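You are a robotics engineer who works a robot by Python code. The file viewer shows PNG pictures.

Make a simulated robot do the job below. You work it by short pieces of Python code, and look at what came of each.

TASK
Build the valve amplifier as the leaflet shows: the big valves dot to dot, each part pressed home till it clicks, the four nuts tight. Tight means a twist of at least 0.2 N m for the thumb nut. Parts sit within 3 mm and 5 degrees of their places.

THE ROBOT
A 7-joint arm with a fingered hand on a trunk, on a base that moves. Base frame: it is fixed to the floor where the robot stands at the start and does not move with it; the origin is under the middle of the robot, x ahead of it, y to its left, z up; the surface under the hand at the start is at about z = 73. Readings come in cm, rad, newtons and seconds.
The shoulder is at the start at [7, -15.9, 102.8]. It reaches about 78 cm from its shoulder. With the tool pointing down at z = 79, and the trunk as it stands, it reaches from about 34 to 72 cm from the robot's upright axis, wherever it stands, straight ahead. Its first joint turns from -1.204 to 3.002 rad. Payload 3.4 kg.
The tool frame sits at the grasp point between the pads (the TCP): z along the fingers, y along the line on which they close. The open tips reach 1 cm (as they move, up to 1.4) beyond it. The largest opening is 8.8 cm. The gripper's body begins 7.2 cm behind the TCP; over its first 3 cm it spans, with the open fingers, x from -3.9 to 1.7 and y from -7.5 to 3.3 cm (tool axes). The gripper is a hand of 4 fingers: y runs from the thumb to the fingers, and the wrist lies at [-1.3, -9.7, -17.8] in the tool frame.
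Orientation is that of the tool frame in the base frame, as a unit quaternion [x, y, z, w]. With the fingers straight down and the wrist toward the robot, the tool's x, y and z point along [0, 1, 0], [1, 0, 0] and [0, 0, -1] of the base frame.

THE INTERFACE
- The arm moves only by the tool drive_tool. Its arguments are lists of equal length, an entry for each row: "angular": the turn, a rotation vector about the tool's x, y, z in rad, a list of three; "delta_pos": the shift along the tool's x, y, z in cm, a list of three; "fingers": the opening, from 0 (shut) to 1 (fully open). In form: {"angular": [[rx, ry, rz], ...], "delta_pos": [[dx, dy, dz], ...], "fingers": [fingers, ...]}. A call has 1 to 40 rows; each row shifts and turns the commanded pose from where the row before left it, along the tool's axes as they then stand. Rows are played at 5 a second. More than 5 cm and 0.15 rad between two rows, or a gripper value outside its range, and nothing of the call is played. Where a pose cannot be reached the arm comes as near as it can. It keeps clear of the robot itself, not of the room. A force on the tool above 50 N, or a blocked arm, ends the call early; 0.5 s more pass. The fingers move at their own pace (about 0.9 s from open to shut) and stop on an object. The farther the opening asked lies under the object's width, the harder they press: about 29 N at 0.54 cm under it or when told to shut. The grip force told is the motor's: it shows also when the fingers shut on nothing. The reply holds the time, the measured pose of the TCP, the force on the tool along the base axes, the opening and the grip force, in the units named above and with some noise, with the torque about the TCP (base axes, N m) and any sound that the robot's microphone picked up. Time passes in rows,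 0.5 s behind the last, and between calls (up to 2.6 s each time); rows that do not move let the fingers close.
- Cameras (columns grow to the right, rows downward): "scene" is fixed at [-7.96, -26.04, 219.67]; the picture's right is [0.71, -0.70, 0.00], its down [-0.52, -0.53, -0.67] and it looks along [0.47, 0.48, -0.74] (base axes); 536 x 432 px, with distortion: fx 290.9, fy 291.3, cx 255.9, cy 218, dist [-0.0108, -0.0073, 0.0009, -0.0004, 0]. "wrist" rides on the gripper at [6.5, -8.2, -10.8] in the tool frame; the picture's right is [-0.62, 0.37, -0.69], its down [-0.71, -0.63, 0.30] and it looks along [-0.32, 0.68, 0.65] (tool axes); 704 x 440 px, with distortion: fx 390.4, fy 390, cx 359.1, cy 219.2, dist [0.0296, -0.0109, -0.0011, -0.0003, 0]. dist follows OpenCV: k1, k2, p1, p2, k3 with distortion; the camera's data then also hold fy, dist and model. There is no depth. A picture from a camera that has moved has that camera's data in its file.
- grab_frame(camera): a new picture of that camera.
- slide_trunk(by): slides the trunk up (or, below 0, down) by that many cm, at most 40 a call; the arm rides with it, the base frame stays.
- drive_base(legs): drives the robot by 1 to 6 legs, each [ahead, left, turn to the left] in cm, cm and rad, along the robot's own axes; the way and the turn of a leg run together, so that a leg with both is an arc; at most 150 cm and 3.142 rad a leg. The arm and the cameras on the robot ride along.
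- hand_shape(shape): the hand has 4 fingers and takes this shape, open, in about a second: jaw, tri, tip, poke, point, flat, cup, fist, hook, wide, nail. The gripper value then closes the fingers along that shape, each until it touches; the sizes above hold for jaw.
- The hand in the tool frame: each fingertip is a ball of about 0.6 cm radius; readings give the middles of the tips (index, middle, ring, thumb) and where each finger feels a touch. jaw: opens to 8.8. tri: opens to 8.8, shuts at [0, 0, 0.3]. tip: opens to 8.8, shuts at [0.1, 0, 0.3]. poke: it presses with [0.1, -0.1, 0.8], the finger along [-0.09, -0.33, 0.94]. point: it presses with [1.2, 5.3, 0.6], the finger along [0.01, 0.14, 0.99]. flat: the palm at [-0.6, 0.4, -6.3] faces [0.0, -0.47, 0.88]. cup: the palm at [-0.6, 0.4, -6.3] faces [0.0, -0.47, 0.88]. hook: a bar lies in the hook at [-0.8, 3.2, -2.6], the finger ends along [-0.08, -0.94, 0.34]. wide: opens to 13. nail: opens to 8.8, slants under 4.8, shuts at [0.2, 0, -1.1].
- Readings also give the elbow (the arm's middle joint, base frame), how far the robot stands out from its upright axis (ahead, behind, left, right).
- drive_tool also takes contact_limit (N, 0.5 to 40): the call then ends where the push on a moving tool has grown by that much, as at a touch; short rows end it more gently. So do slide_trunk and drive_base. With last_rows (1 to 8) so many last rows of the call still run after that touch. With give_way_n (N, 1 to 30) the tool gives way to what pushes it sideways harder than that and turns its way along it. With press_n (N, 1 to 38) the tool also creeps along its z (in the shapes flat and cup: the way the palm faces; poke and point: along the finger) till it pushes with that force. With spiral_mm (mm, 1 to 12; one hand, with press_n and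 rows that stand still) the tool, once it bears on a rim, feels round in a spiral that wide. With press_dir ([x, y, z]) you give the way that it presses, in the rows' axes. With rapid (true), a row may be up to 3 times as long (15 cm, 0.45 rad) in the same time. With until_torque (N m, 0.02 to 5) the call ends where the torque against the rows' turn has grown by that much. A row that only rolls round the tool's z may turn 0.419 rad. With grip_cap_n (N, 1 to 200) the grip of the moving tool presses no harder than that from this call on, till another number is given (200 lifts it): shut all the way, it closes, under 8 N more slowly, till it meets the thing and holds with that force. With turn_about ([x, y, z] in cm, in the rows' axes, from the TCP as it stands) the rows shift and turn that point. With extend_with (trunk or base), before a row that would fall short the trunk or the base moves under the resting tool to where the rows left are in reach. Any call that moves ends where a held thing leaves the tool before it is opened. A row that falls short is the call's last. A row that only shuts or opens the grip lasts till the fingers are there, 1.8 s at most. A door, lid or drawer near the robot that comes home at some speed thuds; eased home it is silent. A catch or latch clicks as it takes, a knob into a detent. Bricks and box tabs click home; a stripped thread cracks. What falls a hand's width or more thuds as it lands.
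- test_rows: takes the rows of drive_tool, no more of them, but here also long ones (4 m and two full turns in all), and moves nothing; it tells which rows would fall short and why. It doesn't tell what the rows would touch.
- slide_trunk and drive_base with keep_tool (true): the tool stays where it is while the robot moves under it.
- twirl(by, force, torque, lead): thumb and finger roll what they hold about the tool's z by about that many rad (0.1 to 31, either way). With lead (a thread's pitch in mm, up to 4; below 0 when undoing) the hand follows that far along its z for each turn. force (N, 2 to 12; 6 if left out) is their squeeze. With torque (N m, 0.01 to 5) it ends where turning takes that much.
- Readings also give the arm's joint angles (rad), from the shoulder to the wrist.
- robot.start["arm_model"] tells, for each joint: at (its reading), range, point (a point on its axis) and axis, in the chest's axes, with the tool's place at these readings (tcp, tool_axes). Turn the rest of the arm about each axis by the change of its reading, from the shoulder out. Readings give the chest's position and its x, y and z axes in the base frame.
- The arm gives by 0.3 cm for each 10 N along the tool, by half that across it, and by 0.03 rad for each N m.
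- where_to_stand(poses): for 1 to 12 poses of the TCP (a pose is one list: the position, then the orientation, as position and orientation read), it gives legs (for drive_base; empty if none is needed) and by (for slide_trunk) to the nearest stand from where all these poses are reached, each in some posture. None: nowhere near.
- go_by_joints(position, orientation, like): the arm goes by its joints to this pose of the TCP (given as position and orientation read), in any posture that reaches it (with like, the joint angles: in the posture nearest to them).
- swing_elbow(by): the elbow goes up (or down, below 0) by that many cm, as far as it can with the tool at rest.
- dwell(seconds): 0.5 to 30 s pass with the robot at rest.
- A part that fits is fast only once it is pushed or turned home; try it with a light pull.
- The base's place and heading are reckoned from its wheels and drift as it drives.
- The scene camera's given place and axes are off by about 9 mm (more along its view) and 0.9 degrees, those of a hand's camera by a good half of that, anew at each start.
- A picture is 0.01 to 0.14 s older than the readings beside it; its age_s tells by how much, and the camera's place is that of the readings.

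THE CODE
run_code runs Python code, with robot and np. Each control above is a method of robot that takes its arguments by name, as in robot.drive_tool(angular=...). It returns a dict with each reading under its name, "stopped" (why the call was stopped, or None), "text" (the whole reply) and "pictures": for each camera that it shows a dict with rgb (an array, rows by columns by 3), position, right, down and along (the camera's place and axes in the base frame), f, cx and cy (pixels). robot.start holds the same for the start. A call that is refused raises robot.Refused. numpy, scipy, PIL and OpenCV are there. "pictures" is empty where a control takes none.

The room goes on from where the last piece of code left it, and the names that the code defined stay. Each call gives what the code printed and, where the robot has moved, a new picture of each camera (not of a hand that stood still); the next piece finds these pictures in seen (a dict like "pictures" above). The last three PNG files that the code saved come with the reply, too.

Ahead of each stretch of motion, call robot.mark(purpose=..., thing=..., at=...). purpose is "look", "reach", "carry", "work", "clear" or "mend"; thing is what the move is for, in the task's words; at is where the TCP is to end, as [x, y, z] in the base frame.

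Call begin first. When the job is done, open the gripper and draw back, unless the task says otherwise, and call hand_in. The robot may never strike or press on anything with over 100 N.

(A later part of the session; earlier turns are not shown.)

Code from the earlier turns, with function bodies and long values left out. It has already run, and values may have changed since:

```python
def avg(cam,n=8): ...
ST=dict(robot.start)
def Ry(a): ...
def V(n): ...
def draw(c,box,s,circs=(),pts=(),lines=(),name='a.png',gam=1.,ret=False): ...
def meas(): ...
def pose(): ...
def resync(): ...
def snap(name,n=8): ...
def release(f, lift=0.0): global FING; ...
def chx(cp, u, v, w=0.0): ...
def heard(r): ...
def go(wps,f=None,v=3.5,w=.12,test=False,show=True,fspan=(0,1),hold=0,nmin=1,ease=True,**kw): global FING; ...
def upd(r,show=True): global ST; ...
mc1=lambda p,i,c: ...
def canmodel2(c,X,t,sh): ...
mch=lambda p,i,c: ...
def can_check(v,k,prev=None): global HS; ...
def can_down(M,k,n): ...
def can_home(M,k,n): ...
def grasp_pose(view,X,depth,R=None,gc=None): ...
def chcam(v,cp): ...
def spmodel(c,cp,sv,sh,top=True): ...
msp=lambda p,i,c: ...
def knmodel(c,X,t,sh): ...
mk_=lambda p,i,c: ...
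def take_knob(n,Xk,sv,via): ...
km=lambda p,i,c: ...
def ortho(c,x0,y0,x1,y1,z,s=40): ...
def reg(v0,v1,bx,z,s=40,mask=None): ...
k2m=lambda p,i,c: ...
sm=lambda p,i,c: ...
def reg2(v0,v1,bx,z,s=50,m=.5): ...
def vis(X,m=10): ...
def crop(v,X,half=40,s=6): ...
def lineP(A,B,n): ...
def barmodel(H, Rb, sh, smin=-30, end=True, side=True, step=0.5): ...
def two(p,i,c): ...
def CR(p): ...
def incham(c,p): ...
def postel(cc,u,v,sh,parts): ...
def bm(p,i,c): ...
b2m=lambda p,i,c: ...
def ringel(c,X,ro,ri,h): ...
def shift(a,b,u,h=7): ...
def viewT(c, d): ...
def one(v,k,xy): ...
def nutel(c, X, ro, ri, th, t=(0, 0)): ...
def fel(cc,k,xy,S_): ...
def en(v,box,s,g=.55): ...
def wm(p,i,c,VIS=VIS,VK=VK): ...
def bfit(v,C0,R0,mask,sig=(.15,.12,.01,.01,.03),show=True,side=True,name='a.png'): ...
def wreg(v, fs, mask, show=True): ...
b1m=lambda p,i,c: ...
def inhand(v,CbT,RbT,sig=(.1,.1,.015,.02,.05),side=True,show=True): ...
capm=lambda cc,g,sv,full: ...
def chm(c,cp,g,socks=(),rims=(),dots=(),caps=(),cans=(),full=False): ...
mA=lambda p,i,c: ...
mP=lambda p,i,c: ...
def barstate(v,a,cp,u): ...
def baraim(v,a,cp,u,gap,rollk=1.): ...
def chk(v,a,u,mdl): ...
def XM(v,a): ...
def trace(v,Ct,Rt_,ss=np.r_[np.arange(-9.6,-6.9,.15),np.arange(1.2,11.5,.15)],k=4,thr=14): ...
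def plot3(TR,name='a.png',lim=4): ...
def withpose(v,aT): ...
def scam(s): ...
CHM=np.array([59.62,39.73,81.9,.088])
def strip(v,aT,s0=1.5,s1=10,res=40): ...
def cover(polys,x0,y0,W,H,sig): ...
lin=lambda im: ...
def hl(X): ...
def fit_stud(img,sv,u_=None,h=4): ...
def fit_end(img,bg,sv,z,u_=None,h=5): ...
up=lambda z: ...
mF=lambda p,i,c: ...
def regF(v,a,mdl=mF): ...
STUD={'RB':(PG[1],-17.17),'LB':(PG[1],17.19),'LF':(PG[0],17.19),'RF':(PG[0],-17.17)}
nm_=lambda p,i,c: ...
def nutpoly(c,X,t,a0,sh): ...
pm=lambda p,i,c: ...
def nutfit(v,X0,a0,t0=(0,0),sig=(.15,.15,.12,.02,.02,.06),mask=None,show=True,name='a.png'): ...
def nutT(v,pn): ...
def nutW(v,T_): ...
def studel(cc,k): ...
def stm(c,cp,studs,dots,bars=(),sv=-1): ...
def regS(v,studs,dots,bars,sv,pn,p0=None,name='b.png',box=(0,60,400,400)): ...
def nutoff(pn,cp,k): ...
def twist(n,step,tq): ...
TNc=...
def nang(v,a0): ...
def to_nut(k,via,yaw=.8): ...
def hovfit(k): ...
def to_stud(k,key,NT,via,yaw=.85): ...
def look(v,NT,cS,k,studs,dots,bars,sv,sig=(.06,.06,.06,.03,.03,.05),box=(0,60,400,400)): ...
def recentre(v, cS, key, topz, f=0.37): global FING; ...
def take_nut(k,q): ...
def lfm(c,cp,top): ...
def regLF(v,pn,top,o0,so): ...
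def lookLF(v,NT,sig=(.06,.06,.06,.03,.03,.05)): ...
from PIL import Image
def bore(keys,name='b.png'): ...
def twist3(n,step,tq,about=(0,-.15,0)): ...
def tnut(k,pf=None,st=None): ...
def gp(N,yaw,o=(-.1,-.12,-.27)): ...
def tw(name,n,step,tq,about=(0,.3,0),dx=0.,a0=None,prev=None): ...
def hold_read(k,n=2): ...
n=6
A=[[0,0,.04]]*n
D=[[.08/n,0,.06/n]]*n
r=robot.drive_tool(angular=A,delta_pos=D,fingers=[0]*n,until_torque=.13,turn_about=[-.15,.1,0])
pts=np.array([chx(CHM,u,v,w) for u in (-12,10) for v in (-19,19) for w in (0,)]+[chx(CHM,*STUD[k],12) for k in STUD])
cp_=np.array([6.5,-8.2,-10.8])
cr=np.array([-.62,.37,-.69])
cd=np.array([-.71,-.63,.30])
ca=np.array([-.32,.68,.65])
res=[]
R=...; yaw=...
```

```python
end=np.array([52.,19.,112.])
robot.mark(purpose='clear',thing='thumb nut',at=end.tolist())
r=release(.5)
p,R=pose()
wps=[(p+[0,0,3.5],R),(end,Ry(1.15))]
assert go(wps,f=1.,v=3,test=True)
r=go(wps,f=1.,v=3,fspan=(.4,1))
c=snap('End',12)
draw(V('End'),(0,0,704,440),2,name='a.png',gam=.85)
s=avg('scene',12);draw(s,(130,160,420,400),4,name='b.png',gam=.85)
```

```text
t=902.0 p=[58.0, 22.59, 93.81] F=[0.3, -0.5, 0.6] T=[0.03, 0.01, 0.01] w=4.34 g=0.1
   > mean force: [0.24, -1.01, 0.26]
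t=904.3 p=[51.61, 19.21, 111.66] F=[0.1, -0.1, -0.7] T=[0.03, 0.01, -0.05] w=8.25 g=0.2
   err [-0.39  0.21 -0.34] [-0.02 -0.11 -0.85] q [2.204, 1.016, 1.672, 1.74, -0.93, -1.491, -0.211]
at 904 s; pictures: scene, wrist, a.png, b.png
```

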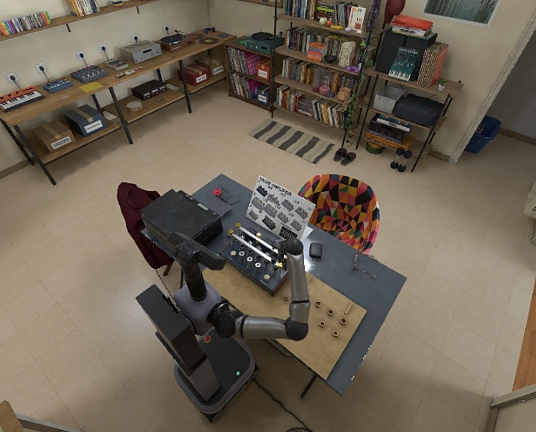

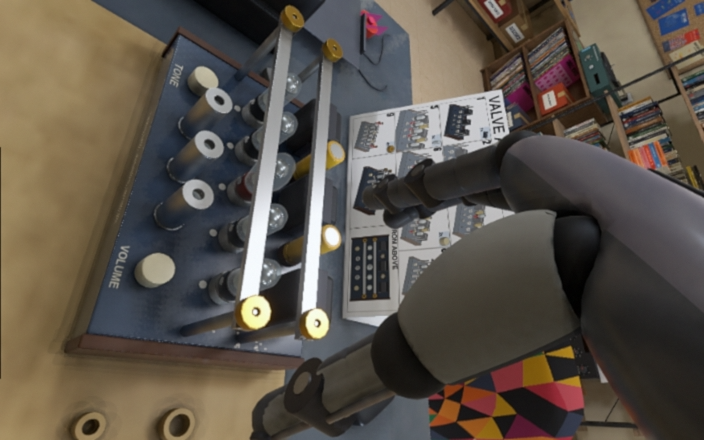

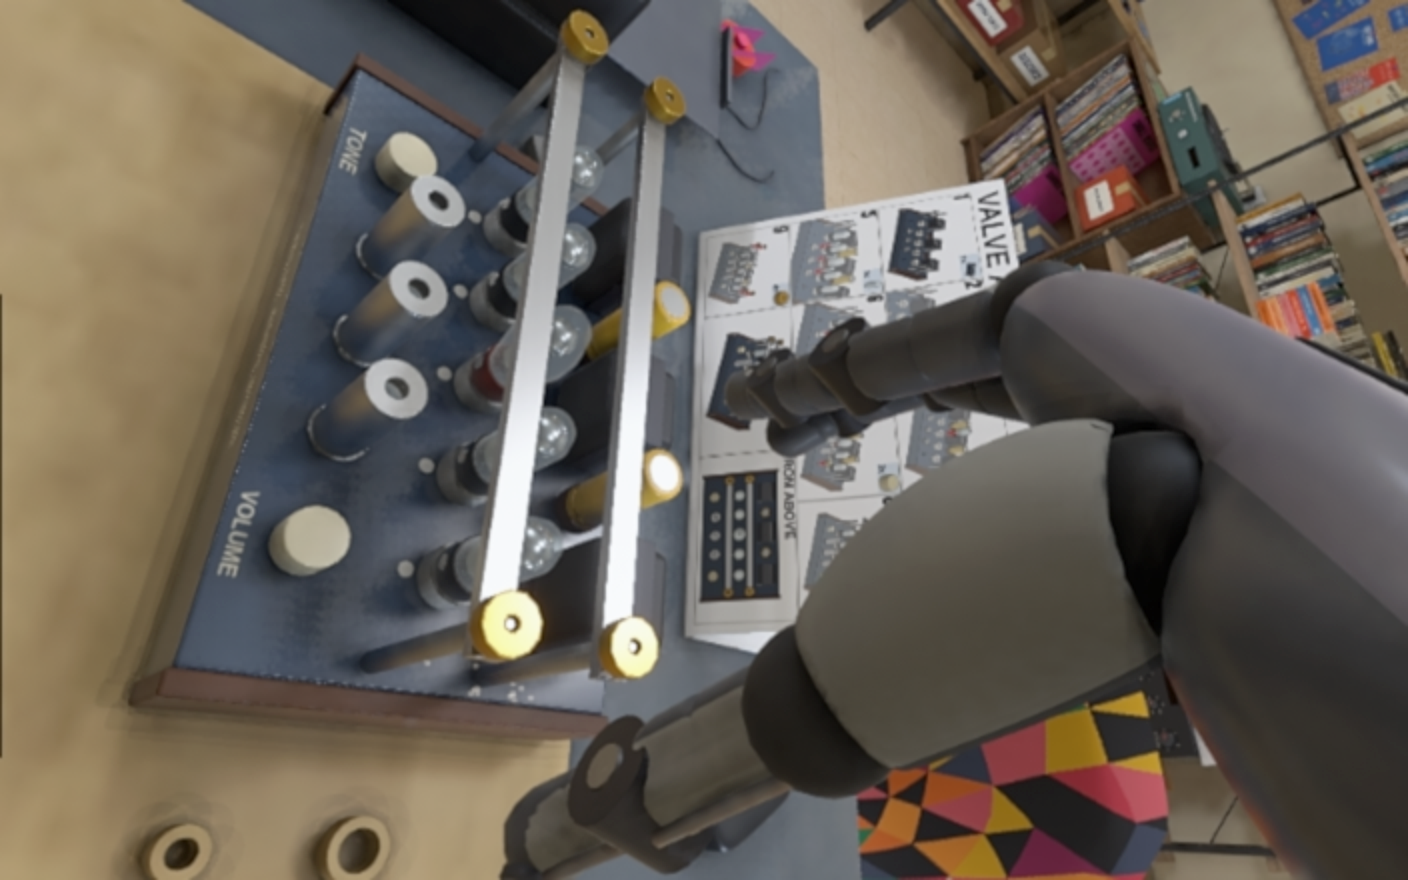

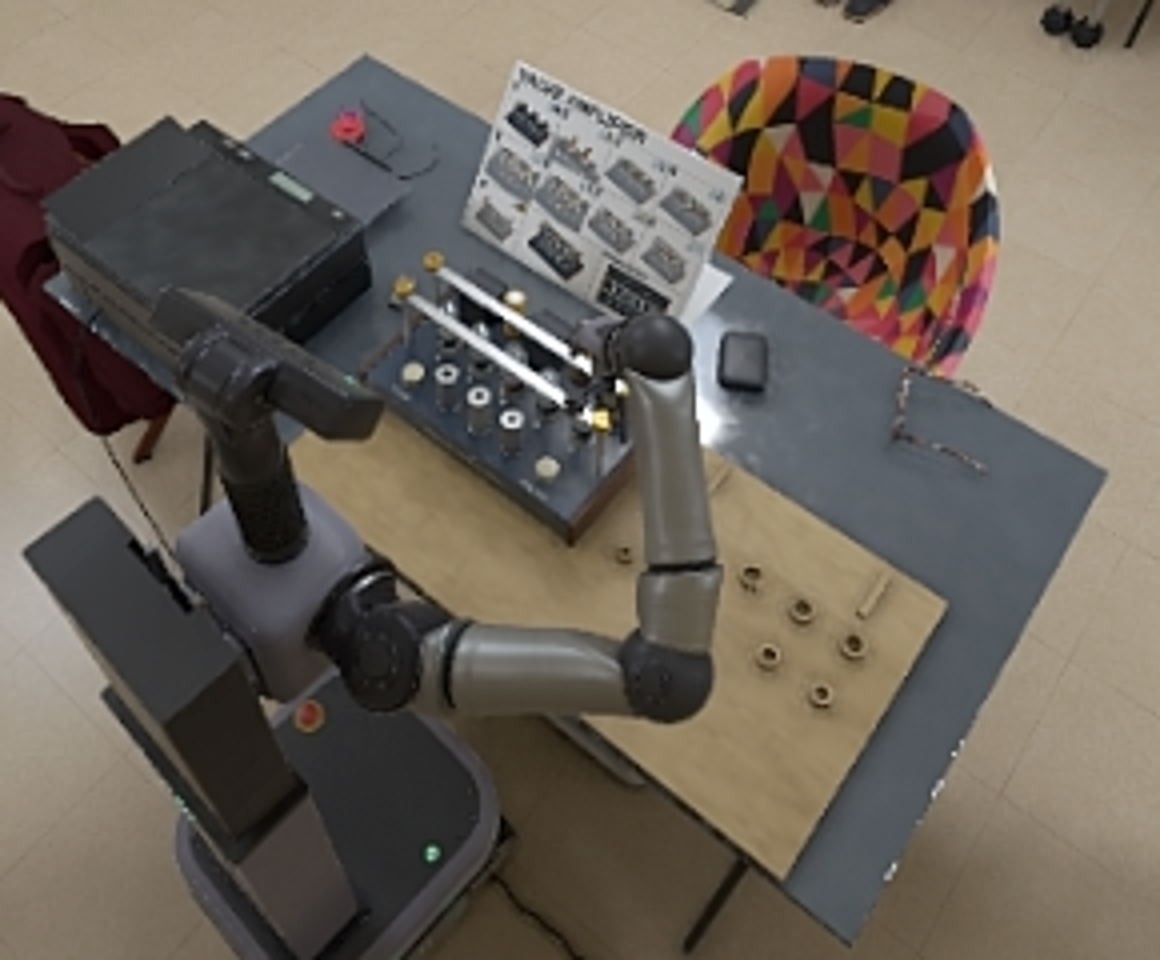

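```python
s0=dict(s);s0['rgb']=robot.start['pictures']['scene']['rgb']
a=draw(s0,(130,160,420,400),2.6,gam=.85,ret=True);b=draw(s,(130,160,420,400),2.6,gam=.85,ret=True)
Image.fromarray(np.hstack([a,b])).save('b.png')
im=draw(V('End'),(60,0,380,380),4,gam=.7,ret=True);Image.fromarray(np.rot90(im).copy()).save('a.png')
try: print(heard())
except Exception as e: print(e)
print(ST['text'])
```

```text
heard() missing 1 required positional argument: 'r'
clock: 904.3
position: [51.61, 19.21, 111.66]
orientation: [0.216, 0.976, 0.0, 0.001]
contact_force: [0.1, -0.1, -0.7]
wrist_torque: [0.03, 0.01, -0.05]
width: 8.25
grasp_force: 0.2
shape: tri
fingertips: [[0.71, 4.64, 0.22], [-0.75, 4.93, 0.36], [-2.07, -0.6, -4.66], [-0.03, -5.04, 0.09]]
joint angles: [2.204, 1.016, 1.672, 1.74, -0.93, -1.491, -0.211]
elbow: [31.45, -7.28, 112.91]
joints allow a turn about the tool's z of: [3.142, -1.222]
trunk travel left (down, up): [-64.9, 19.1]
robot x, y, heading: [10.55, 30.86, 0.003]
stands out: [45.6, 25.1, 26.0, 45.0]
chest position: [10.56, 30.76, 102.71]
chest axes: [[1.0, 0.0062, -0.0004], [-0.0062, 1.0, 0.0014], [0.0004, -0.0014, 1.0]]
at 904 s; pictures: b.png, a.png
```

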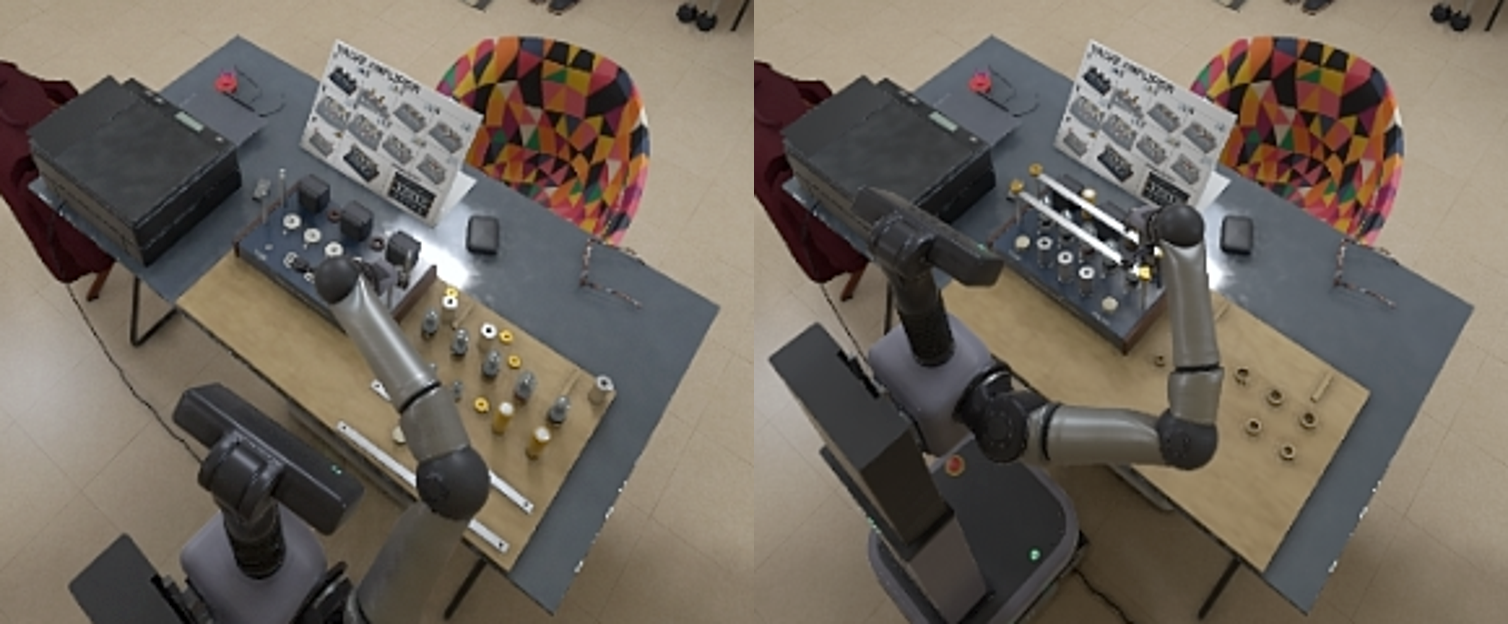

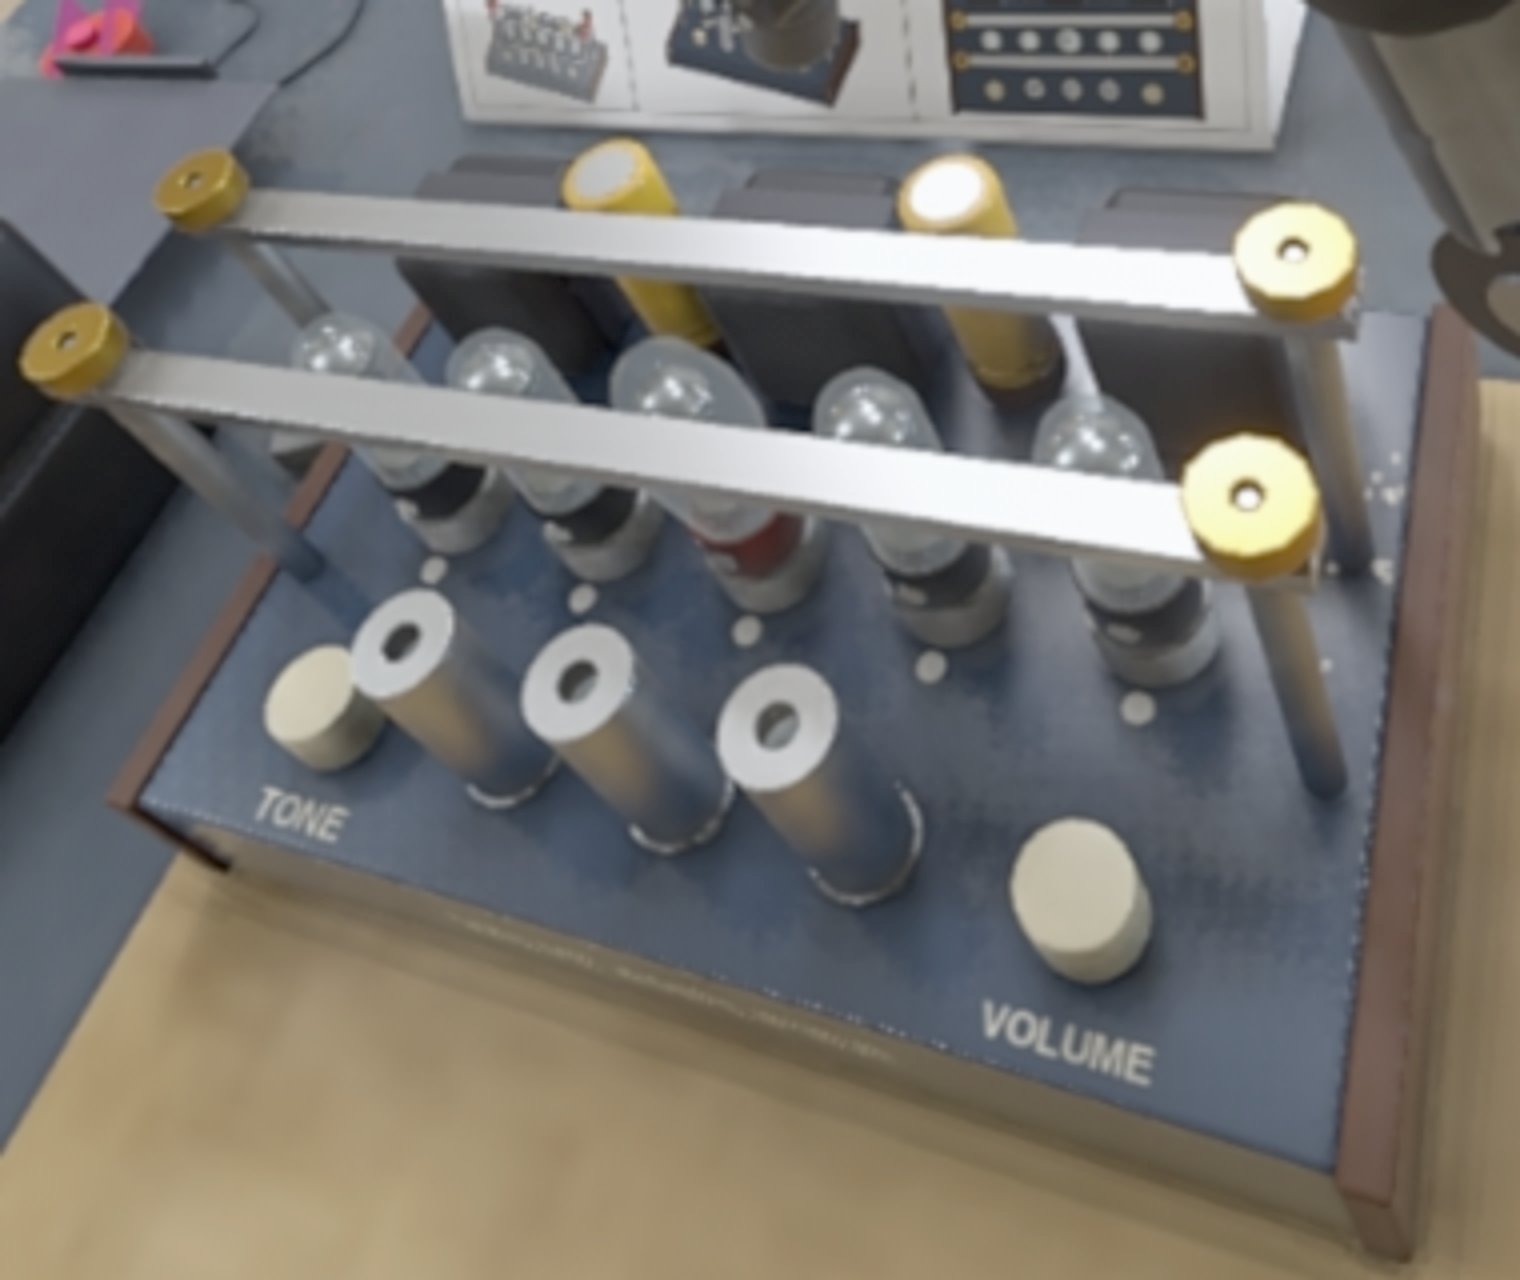

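Request:
hand_in()

```text
Handed in.
```

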